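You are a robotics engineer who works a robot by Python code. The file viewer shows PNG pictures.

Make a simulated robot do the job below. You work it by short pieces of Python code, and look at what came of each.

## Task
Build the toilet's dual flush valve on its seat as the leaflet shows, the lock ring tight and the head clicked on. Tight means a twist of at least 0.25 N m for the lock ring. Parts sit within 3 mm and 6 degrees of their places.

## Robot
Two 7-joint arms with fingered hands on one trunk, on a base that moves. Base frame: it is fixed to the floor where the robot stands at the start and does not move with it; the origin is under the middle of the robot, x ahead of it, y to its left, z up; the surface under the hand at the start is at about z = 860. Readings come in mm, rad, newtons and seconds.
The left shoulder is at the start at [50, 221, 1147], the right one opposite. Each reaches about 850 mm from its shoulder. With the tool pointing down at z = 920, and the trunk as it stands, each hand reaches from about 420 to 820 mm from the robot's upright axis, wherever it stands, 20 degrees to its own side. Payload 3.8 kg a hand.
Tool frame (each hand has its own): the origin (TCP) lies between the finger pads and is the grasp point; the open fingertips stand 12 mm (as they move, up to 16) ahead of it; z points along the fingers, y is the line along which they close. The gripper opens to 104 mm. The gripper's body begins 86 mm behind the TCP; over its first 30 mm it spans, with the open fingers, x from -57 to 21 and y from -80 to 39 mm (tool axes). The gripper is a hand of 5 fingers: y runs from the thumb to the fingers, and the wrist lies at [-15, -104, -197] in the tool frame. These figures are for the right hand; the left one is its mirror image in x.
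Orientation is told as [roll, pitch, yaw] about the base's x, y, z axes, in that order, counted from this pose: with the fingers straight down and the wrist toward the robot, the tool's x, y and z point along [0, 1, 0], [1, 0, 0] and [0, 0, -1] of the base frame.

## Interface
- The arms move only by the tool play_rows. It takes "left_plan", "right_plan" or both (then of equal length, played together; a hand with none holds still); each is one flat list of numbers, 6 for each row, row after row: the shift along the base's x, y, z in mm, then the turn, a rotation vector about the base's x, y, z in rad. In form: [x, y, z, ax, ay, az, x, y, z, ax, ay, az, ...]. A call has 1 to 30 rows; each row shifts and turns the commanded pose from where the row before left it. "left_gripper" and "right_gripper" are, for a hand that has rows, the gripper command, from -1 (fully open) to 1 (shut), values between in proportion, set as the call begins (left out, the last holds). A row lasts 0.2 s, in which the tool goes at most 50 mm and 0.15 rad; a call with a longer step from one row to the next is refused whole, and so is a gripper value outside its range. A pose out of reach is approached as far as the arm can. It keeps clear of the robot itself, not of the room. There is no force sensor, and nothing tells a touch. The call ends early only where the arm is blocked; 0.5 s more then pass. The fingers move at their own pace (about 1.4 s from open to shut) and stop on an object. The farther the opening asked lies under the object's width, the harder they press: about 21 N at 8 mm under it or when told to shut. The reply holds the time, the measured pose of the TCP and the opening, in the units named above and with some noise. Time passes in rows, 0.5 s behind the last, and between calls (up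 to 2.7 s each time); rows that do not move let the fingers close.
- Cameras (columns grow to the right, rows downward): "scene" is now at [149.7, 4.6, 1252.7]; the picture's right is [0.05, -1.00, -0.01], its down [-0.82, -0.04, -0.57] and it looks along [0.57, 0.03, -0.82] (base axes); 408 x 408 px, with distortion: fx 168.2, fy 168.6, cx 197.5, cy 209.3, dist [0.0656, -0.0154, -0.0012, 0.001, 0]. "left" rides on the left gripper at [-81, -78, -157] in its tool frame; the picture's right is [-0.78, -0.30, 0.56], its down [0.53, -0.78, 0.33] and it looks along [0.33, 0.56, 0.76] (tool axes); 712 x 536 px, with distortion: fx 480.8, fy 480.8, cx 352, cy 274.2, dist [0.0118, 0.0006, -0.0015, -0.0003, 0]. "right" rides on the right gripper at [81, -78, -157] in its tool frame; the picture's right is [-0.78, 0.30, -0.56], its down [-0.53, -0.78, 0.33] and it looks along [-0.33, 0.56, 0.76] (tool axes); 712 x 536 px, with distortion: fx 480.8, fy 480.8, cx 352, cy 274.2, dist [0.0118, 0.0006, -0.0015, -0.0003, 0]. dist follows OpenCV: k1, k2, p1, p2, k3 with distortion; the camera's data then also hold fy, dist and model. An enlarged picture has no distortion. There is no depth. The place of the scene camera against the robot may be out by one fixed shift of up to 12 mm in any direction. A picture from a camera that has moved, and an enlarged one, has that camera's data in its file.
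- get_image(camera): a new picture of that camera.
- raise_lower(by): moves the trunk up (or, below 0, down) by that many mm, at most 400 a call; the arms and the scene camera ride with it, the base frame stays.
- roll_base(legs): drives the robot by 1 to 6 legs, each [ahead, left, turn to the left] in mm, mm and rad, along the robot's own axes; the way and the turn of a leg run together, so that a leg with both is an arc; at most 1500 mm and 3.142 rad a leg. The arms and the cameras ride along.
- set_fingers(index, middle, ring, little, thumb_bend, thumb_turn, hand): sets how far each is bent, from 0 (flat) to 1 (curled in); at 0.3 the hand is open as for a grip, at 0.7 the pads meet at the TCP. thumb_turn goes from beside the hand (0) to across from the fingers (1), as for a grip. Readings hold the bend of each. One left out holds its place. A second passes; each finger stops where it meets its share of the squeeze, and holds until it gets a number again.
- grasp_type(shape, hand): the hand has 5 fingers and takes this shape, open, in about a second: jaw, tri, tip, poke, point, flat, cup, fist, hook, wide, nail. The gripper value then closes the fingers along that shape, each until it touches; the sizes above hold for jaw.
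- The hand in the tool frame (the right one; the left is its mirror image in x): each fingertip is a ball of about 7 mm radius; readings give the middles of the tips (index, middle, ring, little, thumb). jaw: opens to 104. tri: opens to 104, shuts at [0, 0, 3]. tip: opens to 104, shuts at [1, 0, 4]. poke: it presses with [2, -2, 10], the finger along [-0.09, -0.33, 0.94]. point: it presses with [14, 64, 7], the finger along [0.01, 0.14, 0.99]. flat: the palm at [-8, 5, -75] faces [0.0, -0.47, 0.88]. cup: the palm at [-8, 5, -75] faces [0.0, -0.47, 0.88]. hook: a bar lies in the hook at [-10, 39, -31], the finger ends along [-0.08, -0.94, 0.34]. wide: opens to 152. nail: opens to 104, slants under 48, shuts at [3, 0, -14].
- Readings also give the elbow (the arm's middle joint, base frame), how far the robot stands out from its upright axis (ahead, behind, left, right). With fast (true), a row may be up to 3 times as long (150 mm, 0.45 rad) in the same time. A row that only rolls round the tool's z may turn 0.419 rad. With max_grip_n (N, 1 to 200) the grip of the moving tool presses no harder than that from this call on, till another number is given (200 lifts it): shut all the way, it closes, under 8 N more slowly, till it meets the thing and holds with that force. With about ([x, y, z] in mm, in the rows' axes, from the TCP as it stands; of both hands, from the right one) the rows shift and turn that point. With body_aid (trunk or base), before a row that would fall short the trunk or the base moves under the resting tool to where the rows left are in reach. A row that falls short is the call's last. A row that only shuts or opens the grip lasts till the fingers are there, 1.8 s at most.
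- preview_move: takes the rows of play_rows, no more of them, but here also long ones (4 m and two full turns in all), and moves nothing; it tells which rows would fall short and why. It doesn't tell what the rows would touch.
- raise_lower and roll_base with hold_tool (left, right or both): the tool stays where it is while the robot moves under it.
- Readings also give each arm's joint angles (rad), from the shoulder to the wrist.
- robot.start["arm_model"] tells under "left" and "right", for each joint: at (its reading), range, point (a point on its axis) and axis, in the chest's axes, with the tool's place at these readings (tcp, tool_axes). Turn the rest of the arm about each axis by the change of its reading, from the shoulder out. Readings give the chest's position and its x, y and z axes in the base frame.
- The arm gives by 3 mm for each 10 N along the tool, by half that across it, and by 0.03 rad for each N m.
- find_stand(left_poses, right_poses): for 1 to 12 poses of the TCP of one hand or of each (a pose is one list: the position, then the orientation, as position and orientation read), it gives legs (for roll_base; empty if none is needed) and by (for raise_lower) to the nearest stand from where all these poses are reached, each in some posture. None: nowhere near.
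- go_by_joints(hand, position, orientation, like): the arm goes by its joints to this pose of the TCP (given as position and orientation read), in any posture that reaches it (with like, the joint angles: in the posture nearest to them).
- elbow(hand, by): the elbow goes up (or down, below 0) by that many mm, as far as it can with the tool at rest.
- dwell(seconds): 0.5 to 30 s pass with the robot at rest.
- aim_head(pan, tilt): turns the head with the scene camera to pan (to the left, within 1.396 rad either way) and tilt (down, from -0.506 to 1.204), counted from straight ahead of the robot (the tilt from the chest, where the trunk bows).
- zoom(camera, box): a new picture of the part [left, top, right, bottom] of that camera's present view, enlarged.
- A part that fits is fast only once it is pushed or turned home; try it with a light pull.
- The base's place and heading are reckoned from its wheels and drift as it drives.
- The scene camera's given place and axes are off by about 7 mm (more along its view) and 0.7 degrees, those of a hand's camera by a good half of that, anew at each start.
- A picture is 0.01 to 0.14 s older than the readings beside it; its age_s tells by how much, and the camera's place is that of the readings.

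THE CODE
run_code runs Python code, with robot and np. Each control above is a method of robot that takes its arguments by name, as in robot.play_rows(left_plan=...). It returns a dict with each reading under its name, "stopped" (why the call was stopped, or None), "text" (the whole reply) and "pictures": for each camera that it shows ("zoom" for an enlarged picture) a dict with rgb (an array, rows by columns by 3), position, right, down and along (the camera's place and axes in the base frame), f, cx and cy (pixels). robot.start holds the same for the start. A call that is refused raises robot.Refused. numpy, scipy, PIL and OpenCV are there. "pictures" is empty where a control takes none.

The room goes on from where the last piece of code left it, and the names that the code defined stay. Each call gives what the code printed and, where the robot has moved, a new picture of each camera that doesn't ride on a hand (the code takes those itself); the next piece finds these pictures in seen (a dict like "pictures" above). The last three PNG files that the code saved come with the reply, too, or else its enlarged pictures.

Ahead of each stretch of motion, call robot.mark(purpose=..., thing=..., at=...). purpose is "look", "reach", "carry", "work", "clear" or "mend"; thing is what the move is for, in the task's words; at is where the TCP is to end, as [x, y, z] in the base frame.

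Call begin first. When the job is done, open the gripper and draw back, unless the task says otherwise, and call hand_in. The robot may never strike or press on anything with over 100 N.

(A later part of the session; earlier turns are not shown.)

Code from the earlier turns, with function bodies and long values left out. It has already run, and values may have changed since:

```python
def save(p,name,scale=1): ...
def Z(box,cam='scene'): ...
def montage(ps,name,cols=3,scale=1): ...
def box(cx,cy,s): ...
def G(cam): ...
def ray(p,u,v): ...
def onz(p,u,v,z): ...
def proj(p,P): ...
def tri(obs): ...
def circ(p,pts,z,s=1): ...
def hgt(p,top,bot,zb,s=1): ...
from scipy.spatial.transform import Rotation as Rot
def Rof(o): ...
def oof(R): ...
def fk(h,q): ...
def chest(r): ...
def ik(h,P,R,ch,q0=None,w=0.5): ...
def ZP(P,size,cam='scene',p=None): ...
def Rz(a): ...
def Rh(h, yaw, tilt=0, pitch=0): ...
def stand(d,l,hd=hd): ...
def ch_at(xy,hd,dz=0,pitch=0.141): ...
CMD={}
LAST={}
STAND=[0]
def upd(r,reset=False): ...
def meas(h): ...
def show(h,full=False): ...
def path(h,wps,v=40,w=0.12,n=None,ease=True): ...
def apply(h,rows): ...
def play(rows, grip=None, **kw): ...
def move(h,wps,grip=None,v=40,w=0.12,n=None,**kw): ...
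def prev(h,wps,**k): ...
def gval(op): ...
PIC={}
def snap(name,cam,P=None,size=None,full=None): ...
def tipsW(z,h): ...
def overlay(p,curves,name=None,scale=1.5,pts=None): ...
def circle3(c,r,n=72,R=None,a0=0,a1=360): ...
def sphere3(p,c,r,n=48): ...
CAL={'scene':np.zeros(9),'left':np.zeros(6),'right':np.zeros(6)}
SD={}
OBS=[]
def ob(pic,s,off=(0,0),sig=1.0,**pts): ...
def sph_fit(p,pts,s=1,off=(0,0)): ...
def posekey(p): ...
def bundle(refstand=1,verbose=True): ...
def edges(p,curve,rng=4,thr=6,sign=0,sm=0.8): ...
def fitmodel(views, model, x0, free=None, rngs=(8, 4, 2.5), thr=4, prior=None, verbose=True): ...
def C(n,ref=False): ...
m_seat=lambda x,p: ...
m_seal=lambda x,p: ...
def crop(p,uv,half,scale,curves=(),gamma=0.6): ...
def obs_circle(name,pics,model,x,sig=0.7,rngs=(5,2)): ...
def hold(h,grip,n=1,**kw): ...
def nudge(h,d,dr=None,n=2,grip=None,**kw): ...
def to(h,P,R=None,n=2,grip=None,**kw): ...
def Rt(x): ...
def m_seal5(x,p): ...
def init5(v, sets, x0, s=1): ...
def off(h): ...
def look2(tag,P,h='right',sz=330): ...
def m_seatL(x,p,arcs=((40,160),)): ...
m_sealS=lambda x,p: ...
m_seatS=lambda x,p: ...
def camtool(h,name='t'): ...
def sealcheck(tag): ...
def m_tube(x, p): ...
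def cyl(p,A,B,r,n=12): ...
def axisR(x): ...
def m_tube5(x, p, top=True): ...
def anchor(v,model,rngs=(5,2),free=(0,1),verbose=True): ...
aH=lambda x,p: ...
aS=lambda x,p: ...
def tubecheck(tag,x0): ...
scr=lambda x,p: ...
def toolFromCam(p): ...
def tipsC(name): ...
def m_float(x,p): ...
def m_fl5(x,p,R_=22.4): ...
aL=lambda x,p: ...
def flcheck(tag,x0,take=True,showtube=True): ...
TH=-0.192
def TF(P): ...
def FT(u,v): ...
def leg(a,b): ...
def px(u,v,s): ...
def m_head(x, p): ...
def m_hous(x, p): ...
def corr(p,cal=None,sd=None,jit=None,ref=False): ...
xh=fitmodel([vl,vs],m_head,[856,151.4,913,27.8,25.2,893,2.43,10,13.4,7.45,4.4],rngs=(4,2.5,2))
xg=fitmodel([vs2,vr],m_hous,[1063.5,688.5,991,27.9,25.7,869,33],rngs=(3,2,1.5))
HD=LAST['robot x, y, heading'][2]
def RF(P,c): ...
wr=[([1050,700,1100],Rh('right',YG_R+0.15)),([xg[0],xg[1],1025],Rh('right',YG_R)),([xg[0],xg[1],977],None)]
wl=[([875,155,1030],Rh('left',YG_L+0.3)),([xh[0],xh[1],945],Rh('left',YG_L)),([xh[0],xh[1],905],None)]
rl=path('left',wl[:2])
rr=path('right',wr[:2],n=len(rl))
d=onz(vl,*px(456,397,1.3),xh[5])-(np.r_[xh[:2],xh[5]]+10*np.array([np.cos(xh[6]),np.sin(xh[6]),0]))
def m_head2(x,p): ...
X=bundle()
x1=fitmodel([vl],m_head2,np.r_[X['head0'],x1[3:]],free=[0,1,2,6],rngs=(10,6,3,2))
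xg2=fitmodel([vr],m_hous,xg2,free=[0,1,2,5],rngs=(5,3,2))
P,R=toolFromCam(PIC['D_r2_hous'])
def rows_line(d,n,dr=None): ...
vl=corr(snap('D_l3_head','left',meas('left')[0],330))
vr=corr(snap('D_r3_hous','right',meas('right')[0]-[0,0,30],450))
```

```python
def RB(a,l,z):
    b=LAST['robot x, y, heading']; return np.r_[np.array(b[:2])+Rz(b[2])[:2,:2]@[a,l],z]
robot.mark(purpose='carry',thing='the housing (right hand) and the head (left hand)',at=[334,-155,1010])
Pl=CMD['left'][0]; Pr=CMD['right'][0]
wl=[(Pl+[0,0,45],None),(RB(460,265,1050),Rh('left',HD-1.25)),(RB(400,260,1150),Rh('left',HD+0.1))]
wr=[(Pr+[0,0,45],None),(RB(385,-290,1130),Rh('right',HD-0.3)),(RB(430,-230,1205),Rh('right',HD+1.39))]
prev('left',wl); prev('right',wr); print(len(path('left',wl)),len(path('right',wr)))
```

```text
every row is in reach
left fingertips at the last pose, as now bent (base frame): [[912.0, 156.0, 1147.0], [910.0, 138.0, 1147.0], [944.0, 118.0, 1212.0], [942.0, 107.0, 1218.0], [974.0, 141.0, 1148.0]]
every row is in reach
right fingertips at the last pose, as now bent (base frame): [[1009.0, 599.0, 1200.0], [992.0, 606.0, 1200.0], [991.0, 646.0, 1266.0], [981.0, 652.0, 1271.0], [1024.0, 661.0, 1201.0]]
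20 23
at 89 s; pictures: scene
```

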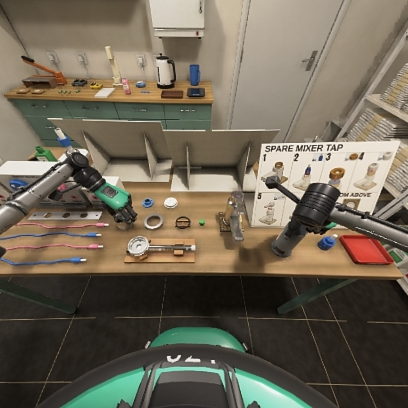

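```python
def chain(h,first,wps,**k):
    sv=CMD[h]; apply(h,np.array(first,float)); rows=path(h,wps,**k); CMD[h]=sv; return np.r_[np.array(first,float),rows]
up=[[0,0,6,0,0,0],[0,0,16,0,0,0],[0,0,23,0,0,0]]
rr=chain('right',up,wr[1:]); rl=chain('left',up,wl[1:],n=len(rr)-3); print(len(rr))
play({'left':rl,'right':rr}); show('left',True); show('right',True)
a=snap('D_s4_hous','scene',meas('right')[0]-[0,0,60],130); b=snap('D_s4_head','scene',meas('left')[0]-[0,0,20],70)
vl=corr(snap('D_l4_head','left',meas('left')[0],330)); vr=corr(snap('D_r4_hous','right',meas('right')[0]-[0,0,30],450))
montage([vl,vr],'a.png',2,1.0); montage([a,b],'b.png',2,2)
```

```text
25
TEXT: ["left joints allow a turn about the tool's z of: [3.84, -2.094]", "right joints allow a turn about the tool's z of: [3.84, -2.269]"]
left t 94.2 pos [ 939.5  143.9 1151.1] ori [0.001, 0.0, 3.031] open 45.9 | meas-cmd [-0.46 -0.81  1.1 ] [-1.  0. -1.]
  tips [[-8.8, 27.3, 4.2], [9.3, 29.4, 3.4], [25.8, -3.8, -65.7], [37.1, -4.5, -70.3], [0.3, -34.9, 3.3]] bend [0.53, 0.53, 1.0, 1.0, 0.51, 1.0] 
  q [0.675, 1.321, -0.449, 2.368, 1.044, -1.508, 0.965] elbow [1197.9, -152.6, 1250.3] chest [1414.5, 310.7, 1304.0] [-0.9778, 0.2085, -0.0196] base [1385.3, 315.8, 2.932]
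right t 94.2 pos [1011.9  630.5 1204.3] ori [0.004, 0.0, -1.963] open 46.4 | meas-cmd [-0.66  0.27 -0.7 ] [-2. -4. -2.]
  tips [[8.7, 30.4, 4.0], [-9.2, 30.2, 4.1], [-25.3, -5.2, -65.6], [-36.6, -5.7, -71.8], [0.1, -33.1, 2.1]] bend [0.52, 0.52, 1.0, 1.0, 0.54, 1.0] 
  q [1.068, 1.019, -0.611, 1.759, 1.836, -1.627, -0.693] elbow [1314.2, 804.4, 1240.5] chest [1414.5, 310.7, 1304.0] [-0.9778, 0.2085, -0.0196] base [1385.3, 315.8, 2.932]
at 94 s; pictures: scene, a.png, b.png
```

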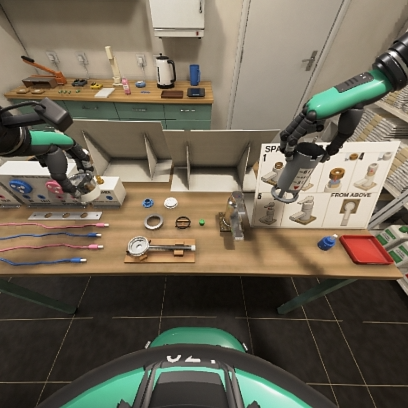

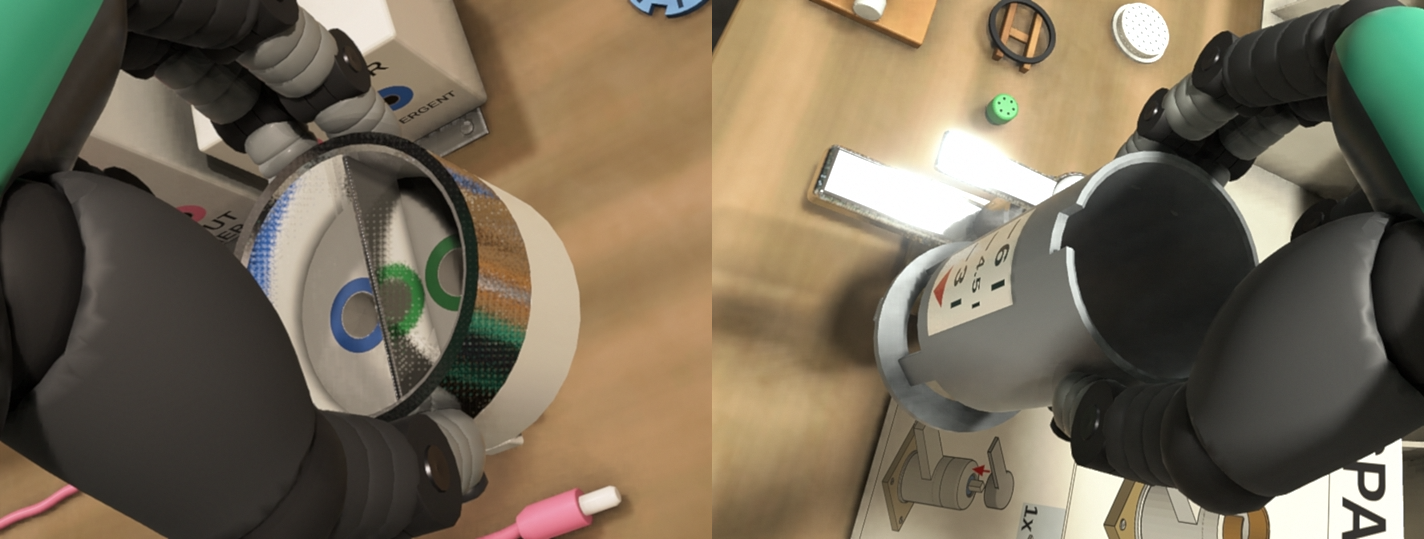

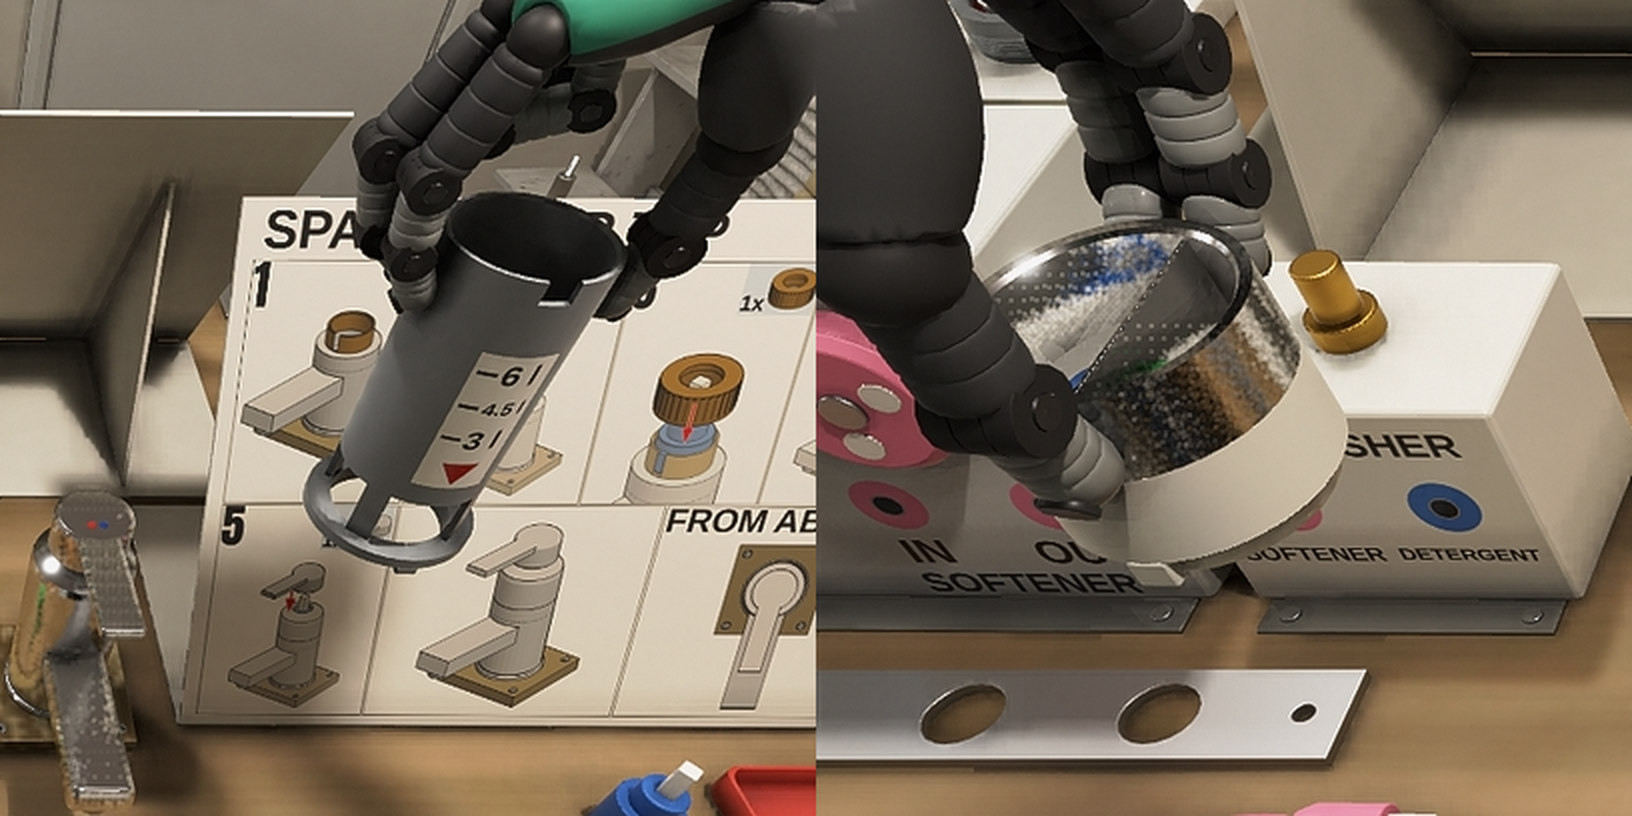

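```python
snap('D_s5_key','scene',meas('right')[0]-[0,0,100],60)
W=[(1442,620,np.pi-0.018),(1450,-293,np.pi),(1118,-620,np.pi/2),(383,-620,np.pi/2),(53,-293,0),(20,0,0)]
legs=[leg(W[i],W[i+1]) for i in range(len(W)-1)]; print(np.array(legs))
r=upd(robot.roll_base(legs=legs),True); STAND[0]=5
print(r.get('cut short'),r['robot x, y, heading'],TF(r['robot x, y, heading'][:2]),r['robot x, y, heading'][2]-TH)
show('left',True); show('right',True)
p=snap('E_s_full','scene'); save(p,'a.png',2.0)
montage([snap('E_s_seat','scene',[334,-155,940],68),PIC['D_s5_key']],'b.png',2,2)
```

```text
[[-16.22 912.9    0.02]
 [  3.93 517.58  -1.57]
 [ -0.   735.     0.  ]
 [ -2.36 516.01  -1.57]
 [-33.   293.     0.  ]]
leg 2, 4 [-124.6, 9.5, -0.247] [12. 28.] -0.05499999999999999
left t 114.7 pos [ 330.7  162.3 1150.8] ori [0.002, 0.001, -0.15] open 46.5 | meas-cmd [0. 0. 0.] [0. 0. 0.]
  tips [[-8.4, 27.9, 4.2], [8.0, 28.0, 2.8], [25.8, -3.8, -65.7], [37.1, -4.5, -70.3], [-0.6, -36.0, 3.1]] bend [0.54, 0.54, 1.0, 1.0, 0.51, 1.0] 
  q [0.675, 1.321, -0.449, 2.368, 1.044, -1.508, 0.965] elbow [83.9, 472.0, 1253.1] chest [-148.0, 14.4, 1303.7] [0.9693, -0.2451, -0.0195] base [-124.6, 9.5, -0.247]
right t 114.7 pos [ 240.1 -321.3 1205. ] ori [0.002, 0.001, 1.138] open 46.5 | meas-cmd [0. 0. 0.] [0. 0. 0.]
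  tips [[8.7, 30.4, 4.0], [-9.2, 30.2, 4.1], [-25.3, -5.2, -65.6], [-36.6, -5.7, -71.8], [-0.2, -34.6, 2.6]] bend [0.53, 0.53, 1.0, 1.0, 0.54, 1.0] 
  q [1.066, 1.021, -0.611, 1.759, 1.836, -1.625, -0.693] elbow [-75.1, -479.8, 1243.4] chest [-148.0, 14.4, 1303.7] [0.9693, -0.2451, -0.0195] base [-124.6, 9.5, -0.247]
at 115 s; pictures: scene, a.png, b.png
```

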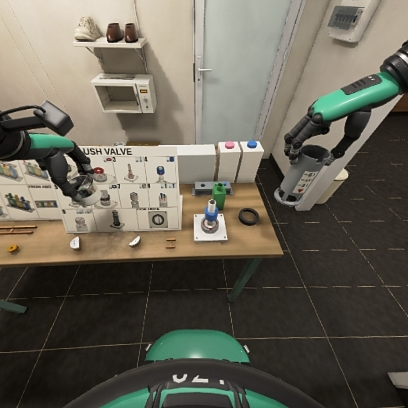

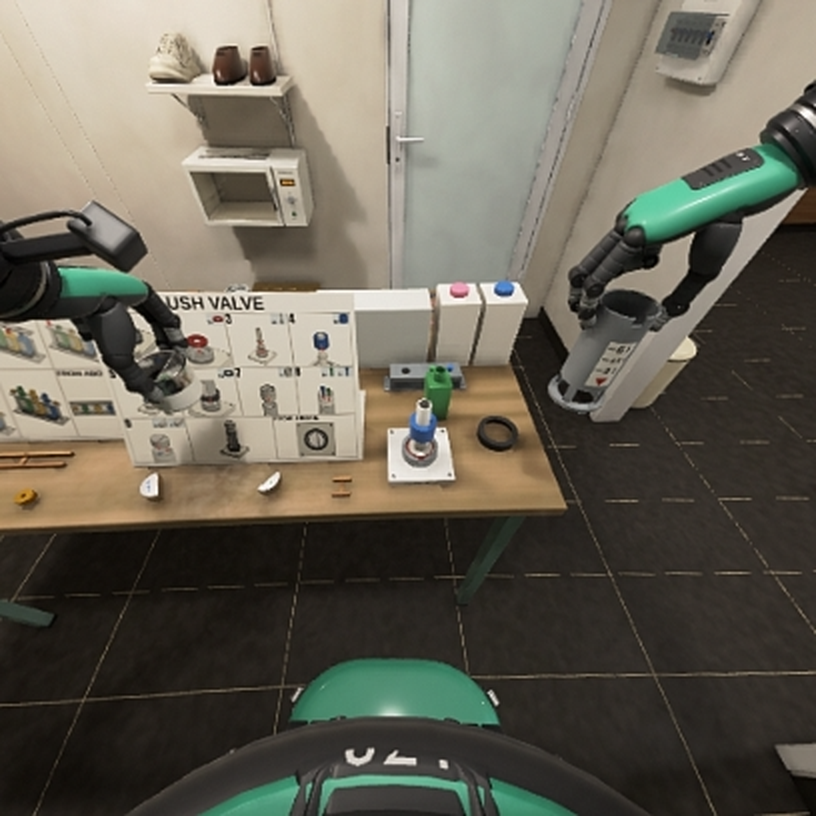

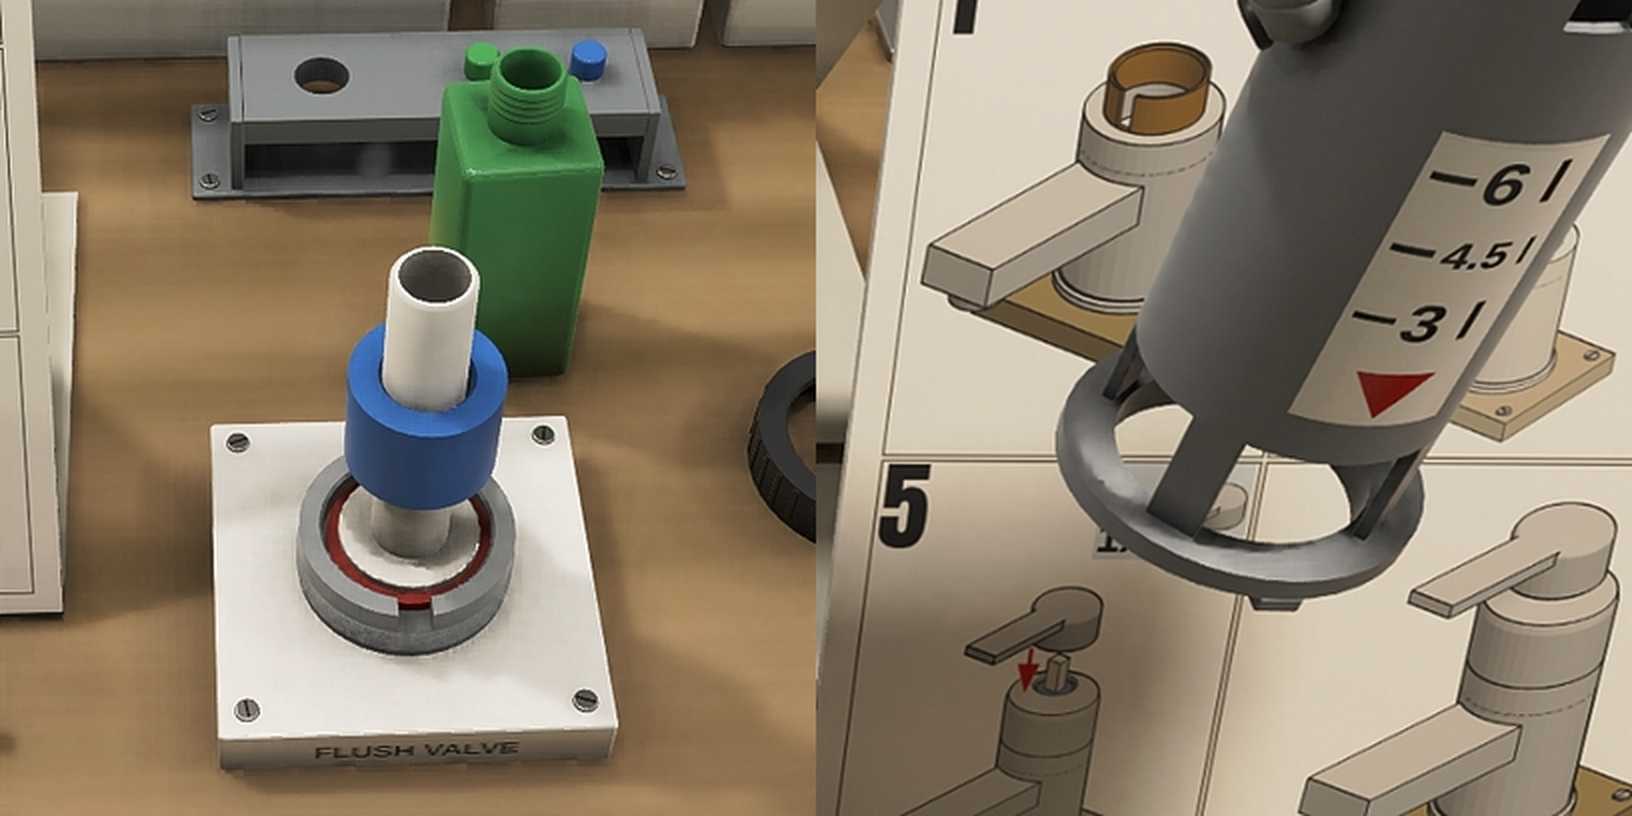

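```python
ob('E_s_seat',2,P1=(237,441),P2=(543,434),P3=(585,699),P4=(247,708),K1=(208,113),K2=(209,179),K3=(666,172),Bl=(589,52))
X1=bundle(verbose=False); print(SD,CAL)
def toStand(P,s,base):
    d=SD[s]; b=np.array([base[0],base[1],0]); return Rz(-d[2]/1000)@(np.array(P)-b-[d[0],d[1],0])+b
X={k:toStand(v,5,PIC['E_s_seat']['base']) for k,v in X1.items()}
SEAT=X['seat'].copy(); 
e=(X['P3']+X['P4']-X['P1']-X['P2'])/2; KAZ=np.arctan2(e[1],e[0]); print('seat',SEAT,'notch az',np.degrees(KAZ))
v=C('E_s_seat')
Q=np.array([onz(v,*px(u,w,2),SEAT[2]) for u,w in [(398,616),(433,615),(398,598),(431,596)]]); print(Q,np.linalg.norm(Q[0]-Q[1]),np.degrees(np.arctan2(*(Q[:2].mean(0)-SEAT)[1::-1])))
TUBE=fitmodel([anchor(v,aS)],lambda x,p:[circle3(x,10,30)],[*SEAT[:2],1015],free=[0,1],rngs=(4,2))
FLO=fitmodel([anchor(v,aS)],lambda x,p:[circle3(x,22.4,40,a0=60,a1=280)],[*SEAT[:2],973.6],free=[0,1],rngs=(4,2))
# housing in hand
def pose6(x): return np.array(x[:3]),Rot.from_rotvec([x[3],x[4],0]).as_matrix()@Rz(x[5])
def cylpt(r,az,z): return np.array([r*np.cos(az),r*np.sin(az),z])
HL=dict(top=121.5,Ro=28.1,Ri=25.6,Rf=33.3,tf=4.0)
def m_hous6(x,p):
    # origin: flange top centre; +x: key direction
    c,R=pose6(x); o=R.T@(np.array(p['position'])-c); az=np.degrees(np.arctan2(o[1],o[0])); a=R[:,2]
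    top=x[6] if len(x)>6 else HL['top']
    L=[circle3(c,HL['Rf'],40,R,a0=az-95,a1=az+95),circle3(c+a*top,HL['Ri'],40,R,a0=20,a1=340)]
    L+=cyl(p,c+a*30,c+a*90,HL['Ro'],14)
    return L
a=snap('E_s_hous','scene',meas('right')[0]-[0,0,55],120); b=snap('E_r_hous','right',meas('right')[0]-[0,0,30],450)
P,R=meas('right'); x0=np.r_[P+[0,0,13.7-121.5],0,0,LAST['right_orientation'][2]+np.radians(100.4),121.5]
vs=corr(a); vr=corr(b)
montage([overlay(vr,m_hous6(x0,vr),scale=1.3),overlay(vs,m_hous6(x0,vs),scale=1.7)],'a.png',2)
```

```text
{0: array([ 0.12, -0.46,  0.85]), 4: array([ 0.01, -0.  , -0.  ]), 5: array([-1.91, -7.5 , 12.71]), 1: array([0., 0., 0.])} {'scene': array([  2.89,  -8.49,   9.  ,   4.21,  -4.94, -11.32,   5.65,   0.96,
        -6.63]), 'left': array([-1.48,  0.26, -7.02,  2.14, -3.76,  0.37]), 'right': array([-2.27, -2.62, -1.33,  0.35, -2.37, -4.49])}
seat [ 334.27 -153.07  901.11] notch az 168.50880345477324
[[ 302.6  -141.26  901.11]
 [ 300.54 -151.52  901.11]
 [ 308.78 -143.03  901.11]
 [ 307.19 -152.87  901.11]] 10.462960010159017 168.4467185268908
anchor E_s_seat [ 0.17 -0.02  0.  ]
fit [ 333.37 -153.96 1015.  ] n 30 med 0.59
anchor E_s_seat [ 0.17 -0.02  0.  ]
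fit [ 333.45 -154.53  973.6 ] n 40 med 0.08
at 115 s; pictures: a.png
```

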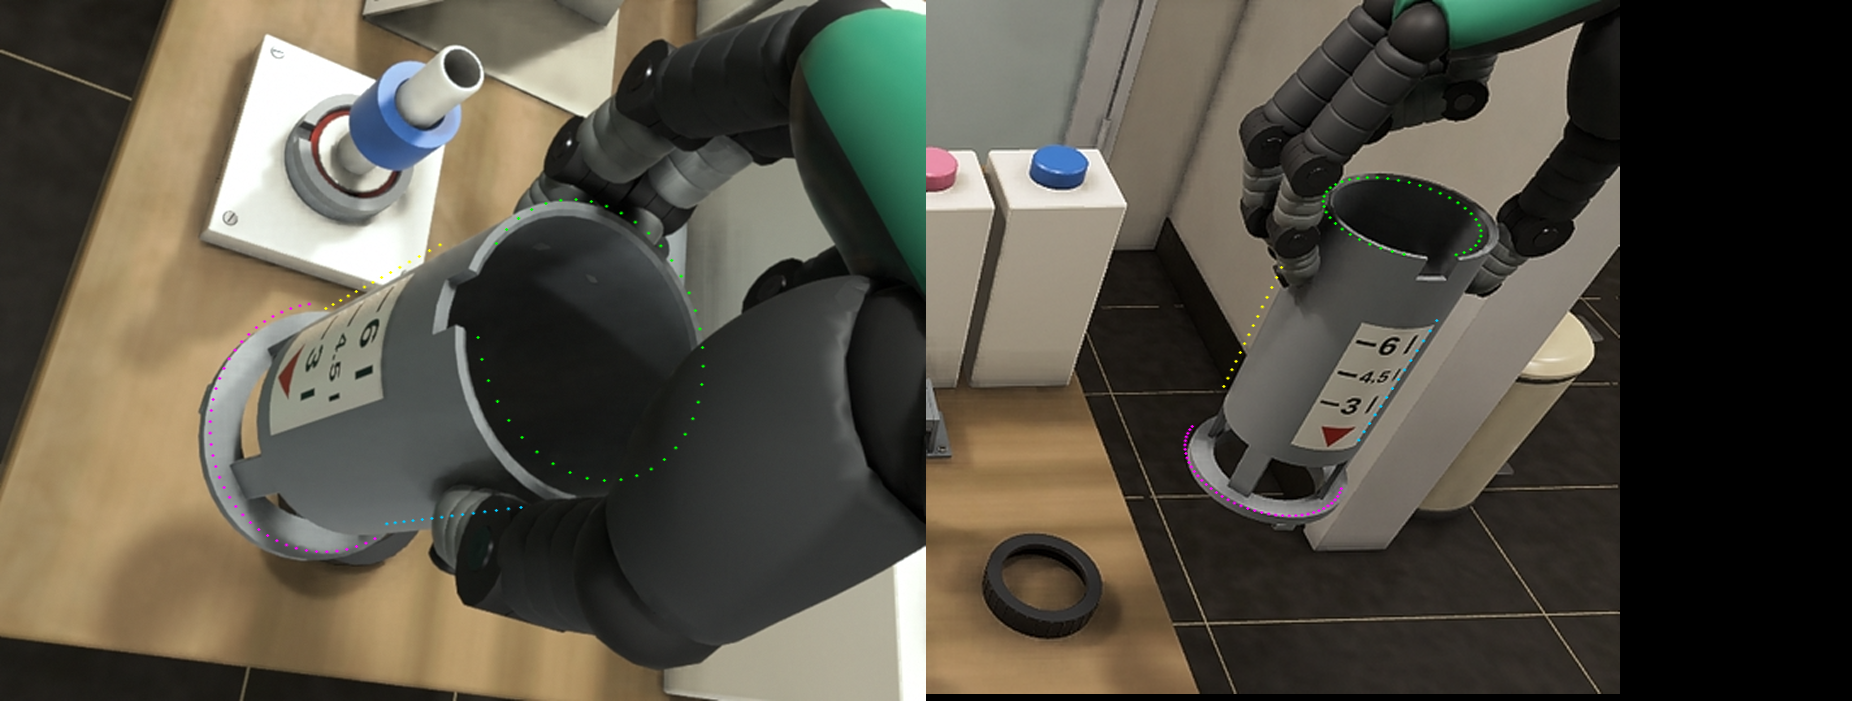

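```python
x=fitmodel([vr,vs],m_hous6,x0+[-1.5,-2.8,-0.5,0,0,0,0],free=[0,1,2,3,4,6],rngs=(10,6,3,2))
print('tilt',np.degrees(x[3:5]))
def oncyl(p,u,v,x,r):
    c,R=pose6(x); o,d=ray(p,u,v); o=R.T@(o-c); d=R.T@d
    A=d[:2]@d[:2]; B=2*o[:2]@d[:2]; Cc=o[:2]@o[:2]-r*r; t=(-B-np.sqrt(max(B*B-4*A*Cc,0)))/(2*A); q=o+t*d
    return np.array([np.degrees(np.arctan2(q[1],q[0])),q[2]])
print('hand: tri tip',oncyl(vr,*px(279,377,1.3),x,28.3),'notch low corners',oncyl(vr,*px(445,280,1.3),x,28.1),oncyl(vr,*px(434,332,1.3),x,28.1))
print('scene: tri tip',oncyl(vs,*px(1333-926,448,1.7),x,28.3),'notch low corners',oncyl(vs,*px(1418-926,279,1.7),x,28.1),oncyl(vs,*px(1449-926,279,1.7),x,28.1))
k=corr(snap('E_s_key','scene',x[:3]+[-20,5,0],45))
montage([overlay(vr,m_hous6(x,vr),scale=1.3),overlay(vs,m_hous6(x,vs),scale=1.7)],'a.png',2)
overlay(k,m_hous6(x,k),'b.png',2.4); xH=x.copy()
```

```text
fit [ 238.92 -323.59 1096.83    0.     -0.      2.89  122.11] n 161 med 0.35
tilt [ 0.19 -0.05]
hand: tri tip [-0.32 36.66] notch low corners [-10.79 113.33] [  9.54 113.73]
scene: tri tip [ 4.57 35.77] notch low corners [-10.12 114.83] [ 11.4  114.95]
at 115 s; pictures: a.png, b.png
```

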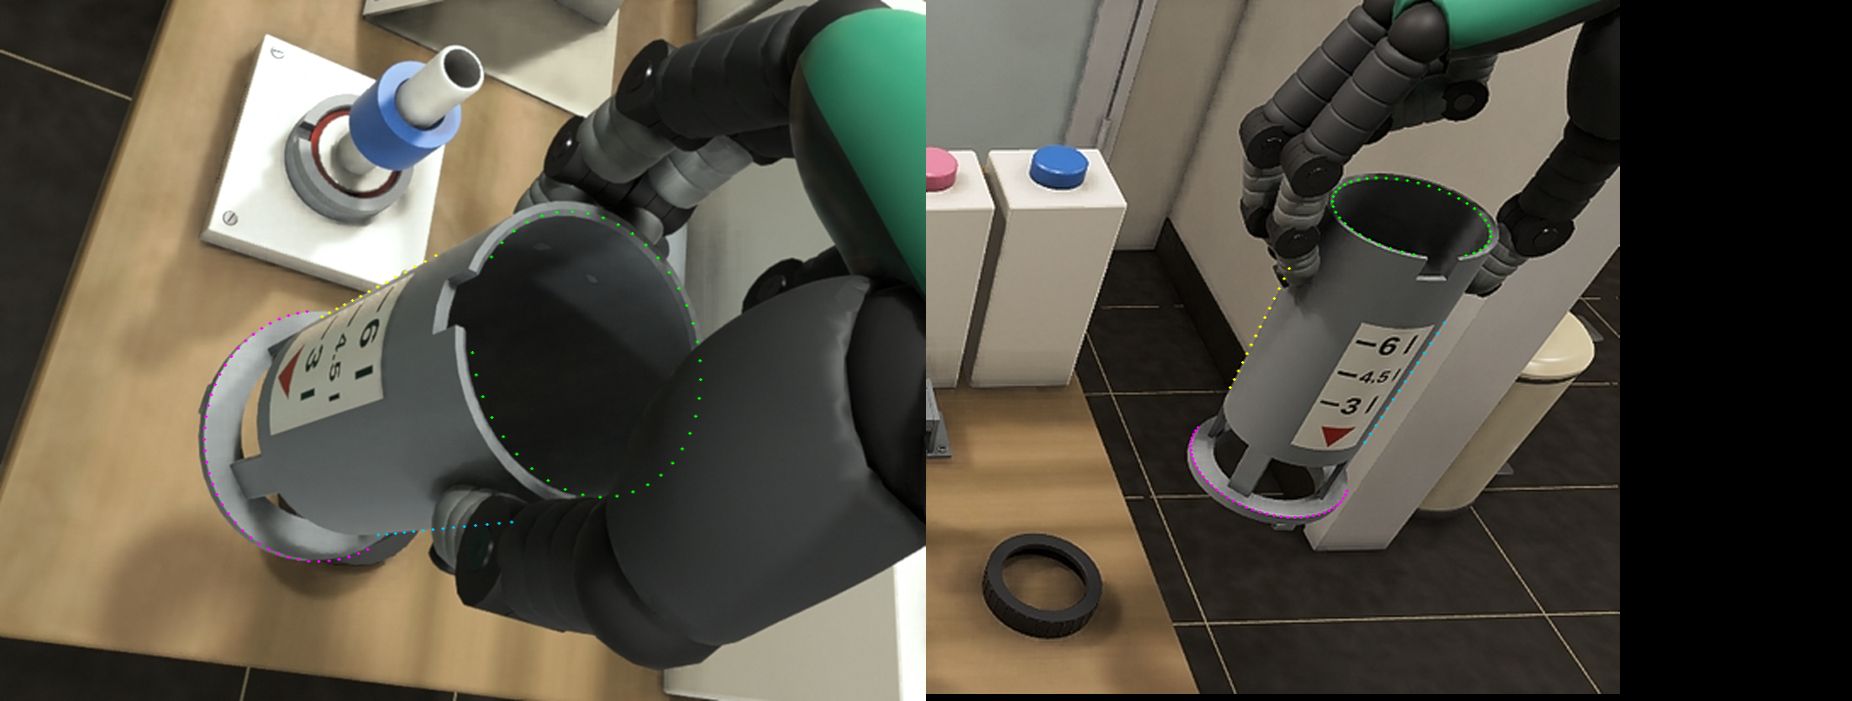

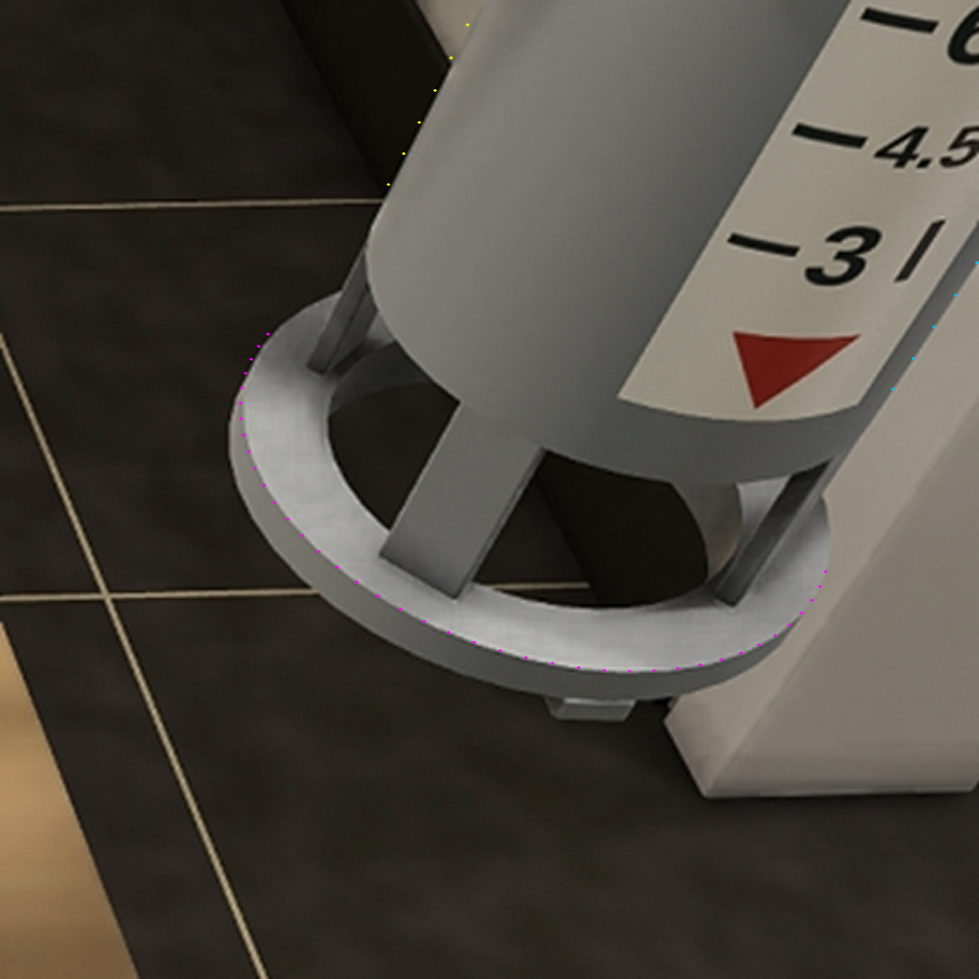

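```python
xk=fitmodel([k],lambda x,p:m_hous6(x,p)[:1],xH,free=[0,1],rngs=(4,2))
for rr_ in (33.3,34.3): print(rr_,[oncyl(k,*px(u,v,2.4),xk,rr_) for u,v in ((563,704),(633,703),(556,720),(626,720))])
print('flange low',oncyl(k,*px(590,697,2.4),xk,33.3),'legs',[oncyl(k,*px(u,v,2.4),xk,28.1) for u,v in ((381,555),(460,598),(722,603))])
print('inner',circ(k,[(330,430),(360,505),(500,590),(600,607),(700,590),(742,520)],xk[2],2.4))
HL['top']=122.1
P,R=meas('right'); c,Rk=pose6(xH)
HIN=(R.T@(c-P),R.T@Rk); print('housing in tool',HIN[0])
def handFor(IN,c,Rk):
    R=Rk@IN[1].T; return np.array(c)-R@IN[0],R
Pt,Rt_=handFor(HIN,[333.6,-154.2,1015+9+12],Rz(KAZ)); print(Pt,oof(Rt_))
prev('right',[([300,-215,1175],None),(Pt,Rt_),(Pt-[0,0,131],None)])
```

```text
fit [ 238.74 -323.73 1096.83    0.     -0.      2.89  122.11] n 38 med 0.23
33.3 [array([-8.16, -6.07]), array([ 5.07, -5.46]), array([-7.61, -8.8 ]), array([ 5.94, -8.46])]
34.3 [array([-9.13, -5.06]), array([ 3.45, -4.27]), array([-8.61, -7.78]), array([ 4.27, -7.24])]
flange low [-4.1  -4.51] legs [array([-54.97,   0.55]), array([-34.97,   0.8 ]), array([25.25,  3.23])]
inner (array([ 238.5, -323.7]), np.float64(46.8), 0.29)
housing in tool [ -0.1   -2.46 108.17]
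[ 334.75 -151.49 1144.16] [0.   0.   1.19]
every row is in reach
right fingertips at the last pose, as now bent (base frame): [[338.0, -121.0, 1008.0], [354.0, -128.0, 1008.0], [356.0, -166.0, 1078.0], [367.0, -171.0, 1083.0], [322.0, -184.0, 1009.0]]
at 115 s; pictures: scene
```

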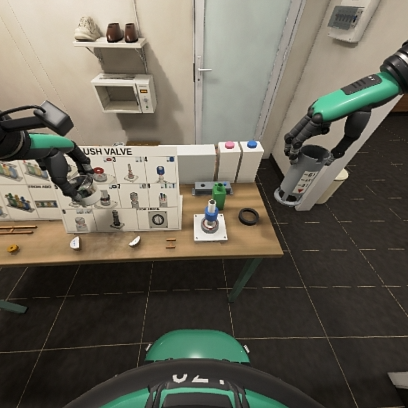

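```python
robot.mark(purpose='carry',thing='the housing',at=[335,-152,1014])
r1=path('right',[([305,-205,1172],None),(Pt,Rt_)],v=35)
sv=CMD['right']; apply('right',r1); r2=path('right',[(Pt-[0,0,50],None)],v=15); CMD['right']=sv
play({'right':np.r_[r1,r2]}); show('right',True)
def houscheck(tag,x0,take=True,anch=True):
    if take: snap(tag+'_h','right',np.r_[SEAT[:2],(x0[2]+905)/2+15],380); snap(tag+'_s','scene',np.r_[SEAT[:2],(x0[2]+905)/2+25],72)
    vh=C(tag+'_h'); vs=C(tag+'_s')
    if anch:
        aR=lambda x,p:m_seatL(x,p,((110,158),(180,270)))
        vh=anchor(vh,aR); vs=anchor(vs,aS)
    x=fitmodel([vh,vs],m_hous6,x0,free=[0,1,2,3,4],rngs=(7,4,2))
    c,R=pose6(x); print('flange - seat',c-SEAT,'tilt',np.degrees(x[3:5]))
    montage([overlay(vh,m_hous6(x,vh)+m_seatL(SEAT,0,((110,158),(180,270))),scale=1.3),overlay(vs,m_hous6(x,vs)+aS(SEAT,0),scale=1.7)],'a.png',2)
    return x,vh,vs
P,R=meas('right'); x0=np.r_[P+R@HIN[0],0,0,KAZ]
xH,vh,vs=houscheck('h1',x0)
```

```text
TEXT: ["right joints allow a turn about the tool's z of: [3.84, -2.269]"]
right t 117.9 pos [ 334.6 -152.6 1092.1] ori [0.002, 0.004, 1.184] open 46.4 | meas-cmd [-0.15 -1.11 -2.06] [ 1.  0. -5.]
  tips [[7.4, 28.9, 3.6], [-9.2, 30.2, 4.1], [-25.3, -5.2, -65.6], [-36.6, -5.7, -71.8], [-0.8, -33.9, 3.2]] bend [0.53, 0.53, 1.0, 1.0, 0.54, 1.0] 
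  q [1.079, 0.555, -0.909, 1.588, 1.484, -1.388, -0.592] elbow [31.9, -399.3, 1195.4] chest [-147.8, 14.7, 1303.8] [0.9693, -0.2451, -0.0195] base [-124.6, 9.4, -0.247]
anchor h1_h [0.87 0.4  0.  ]
anchor h1_s [0.26 0.36 0.  ]
fit [ 335.15 -156.14  984.5    -0.      0.      2.94] n 177 med 0.2
flange - seat [ 0.89 -3.07 83.39] tilt [-0.16  0.07]
at 118 s; pictures: scene, a.png
```

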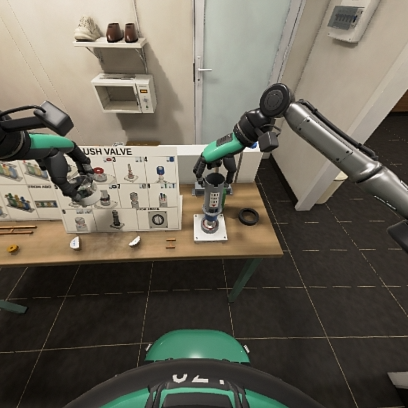

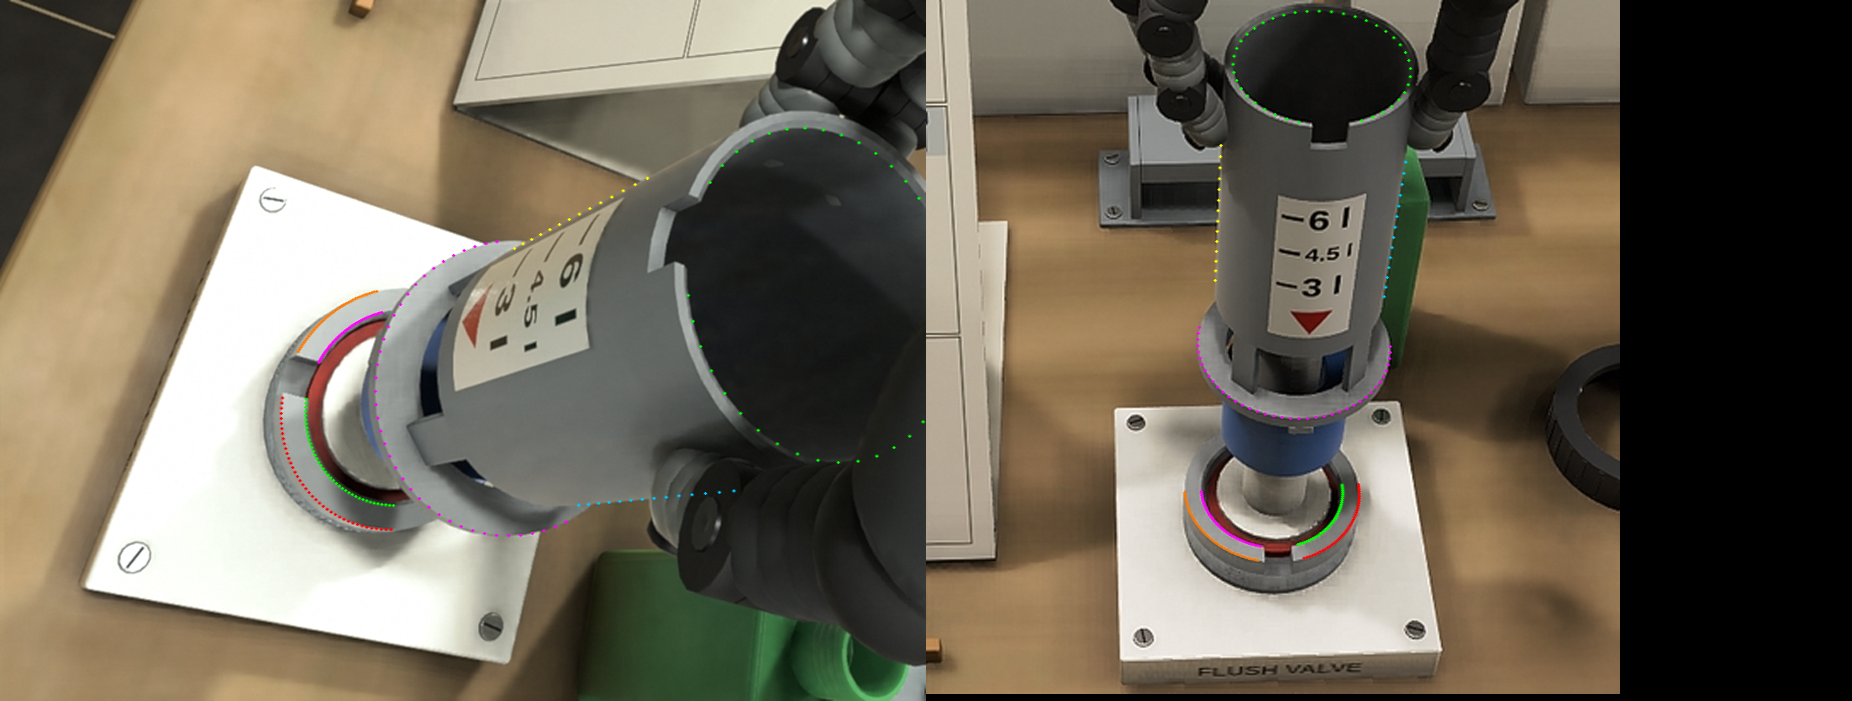

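```python
va=anchor(C('E_s_seat'),aS); vb=anchor(C('E_r_hous'),lambda x,p:m_seatL(x,p,((110,158),(180,290))))
def m_fl(x,p):
    o=np.array(p['position']); az=np.degrees(np.arctan2(o[1]-x[1],o[0]-x[0])); c=np.array(x[:3])
    return [circle3(c,22.4,40,a0=az-130,a1=az+130),circle3(c-[0,0,33.9],22.4,24,a0=az-75,a1=az+75)]+cyl(p,c-[0,0,4],c-[0,0,30],22.4,8)
FLO=fitmodel([va,vb],m_fl,FLO,rngs=(4,2)); print('float-seat',FLO-SEAT)
TUBE=fitmodel([va,vb],lambda x,p:[circle3(x,10,30)],TUBE,rngs=(4,2)); print('tube-seat',TUBE-SEAT)
print('yaw: scene',oncyl(vs,*px(1309-926,333,1.7),xH,28.3),oncyl(vs,*px(1311-926,150,1.7),xH,28.1),oncyl(vs,*px(1348-926,149,1.7),xH,28.1),'key',oncyl(vs,*px(1301-926,428,1.7),xH,33.5))
print('yaw: hand',oncyl(vh,*px(462,331,1.3),xH,28.3),oncyl(vh,*px(659,209,1.3),xH,28.1),oncyl(vh,*px(648,272,1.3),xH,28.1))
```

```text
anchor E_s_seat [ 0.17 -0.02  0.  ]
anchor E_r_hous [0.56 1.75 0.  ]
fit [ 333.86 -154.7   973.01] n 157 med 0.2
float-seat [-0.41 -1.62 71.9 ]
fit [ 333.53 -153.93 1014.93] n 55 med 0.51
tube-seat [ -0.74  -0.85 113.82]
yaw: scene [-0.01 37.21] [-10.41 114.65] [ 11.04 114.66] key [-0.14 -5.1 ]
yaw: hand [ 4.23 37.86] [-10.41 114.34] [ 10.49 115.15]
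at 118 s; pictures: none, as the robot has not moved
```

```python
nudge('right',[-1.2,1.6,-1.0],n=2)
xH,vh,vs=houscheck('h2',xH+[-1.2,1.6,-1,0,0,0])
```

```text
TEXT: ["right joints allow a turn about the tool's z of: [3.491, -2.269]"]
right t 118.8 pos [ 333.5 -152.1 1091.3] ori [0.002, 0.006, 1.194] open 46.4 | meas-cmd [-0.05 -2.21 -1.86] [-1.  1.  5.]
anchor h2_h [0.65 1.52 0.  ]
anchor h2_s [0.37 0.42 0.  ]
fit [ 332.96 -154.53  982.99   -0.      0.      2.94] n 172 med 0.32
flange - seat [-1.31 -1.45 81.88] tilt [-0.14  0.16]
at 119 s; pictures: scene, a.png
```

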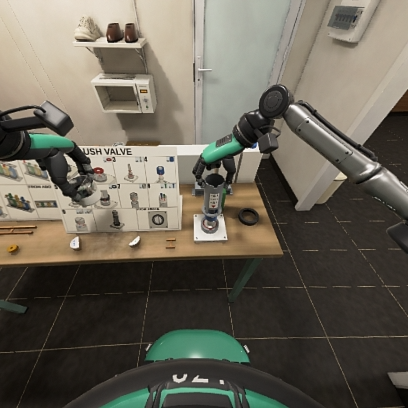

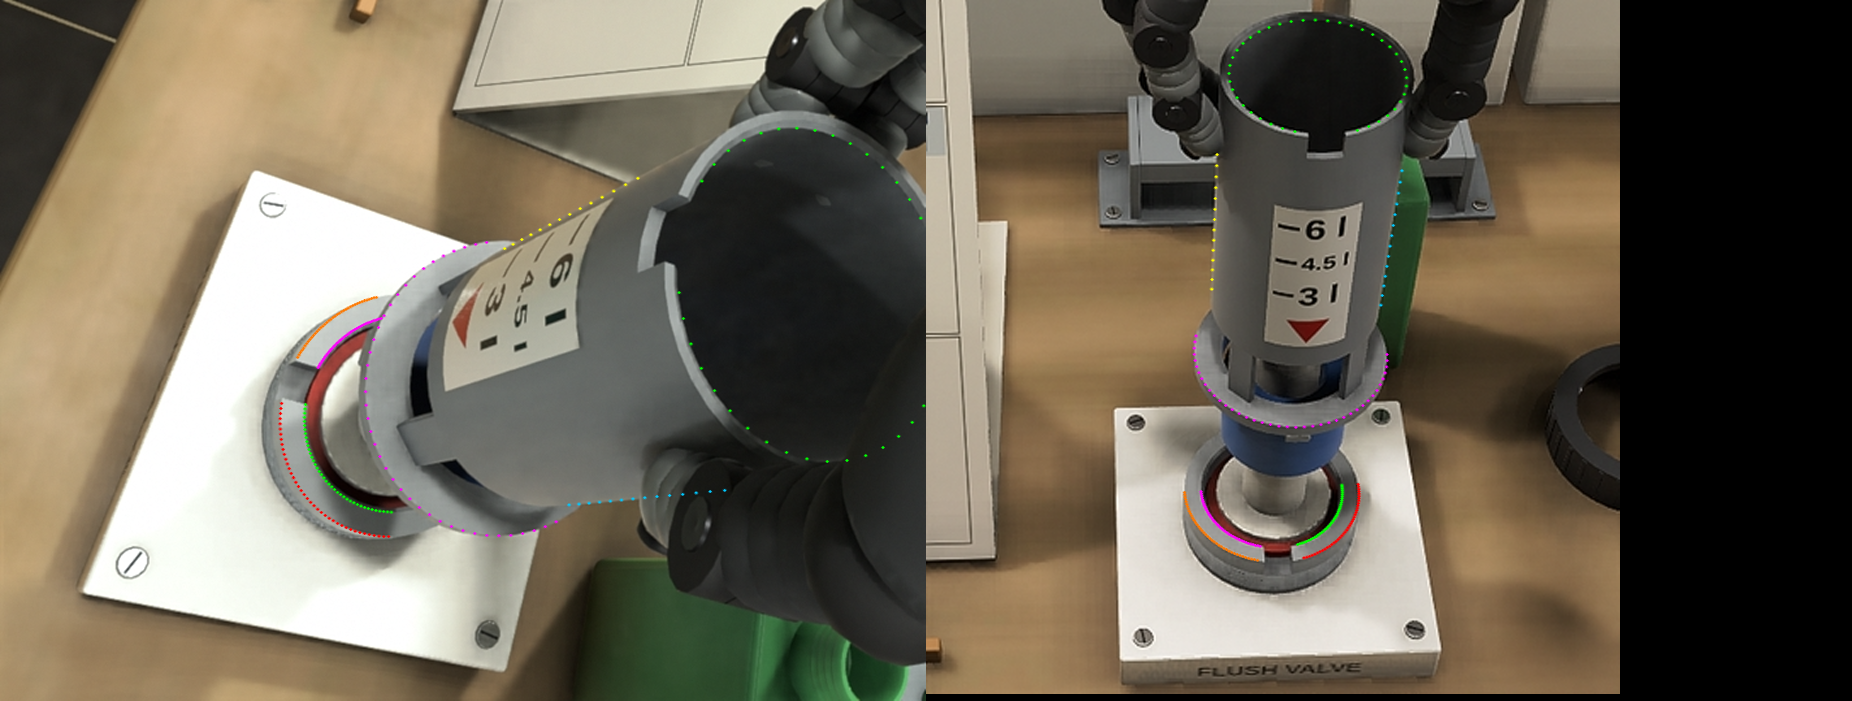

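```python
play({'right':[[0.6,0,0,0,0,0],[0,0,-2.5,0,0,0],[0,0,-3,0,0,0],[0,0,-3.5,0,0,0]]}); show('right',True)
xH,vh,vs=houscheck('h3',xH+[0.6,0,-9,0,0,0])
```

```text
TEXT: ["right joints allow a turn about the tool's z of: [3.491, -2.269]"]
right t 119.9 pos [ 331.9 -151.2 1082.4] ori [0.002, 0.006, 1.194] open 46.3 | meas-cmd [-2.25 -1.31 -1.76] [-1.  1.  5.]
  tips [[9.6, 30.2, 4.1], [-9.2, 30.2, 4.1], [-25.3, -5.2, -65.6], [-36.6, -5.7, -71.8], [-1.4, -32.7, 3.1]] bend [0.53, 0.53, 1.0, 1.0, 0.54, 1.0] 
  q [1.059, 0.557, -0.916, 1.595, 1.477, -1.374, -0.604] elbow [27.2, -398.8, 1186.8] chest [-147.9, 14.6, 1303.8] [0.9693, -0.2451, -0.0195] base [-124.6, 9.4, -0.247]
anchor h3_h [1.12 1.75 0.  ]
anchor h3_s [0.3  0.37 0.  ]
fit [ 333.18 -154.42  973.56   -0.     -0.      2.94] n 174 med 0.39
flange - seat [-1.09 -1.35 72.45] tilt [-0.28 -0.22]
at 120 s; pictures: scene, a.png
```

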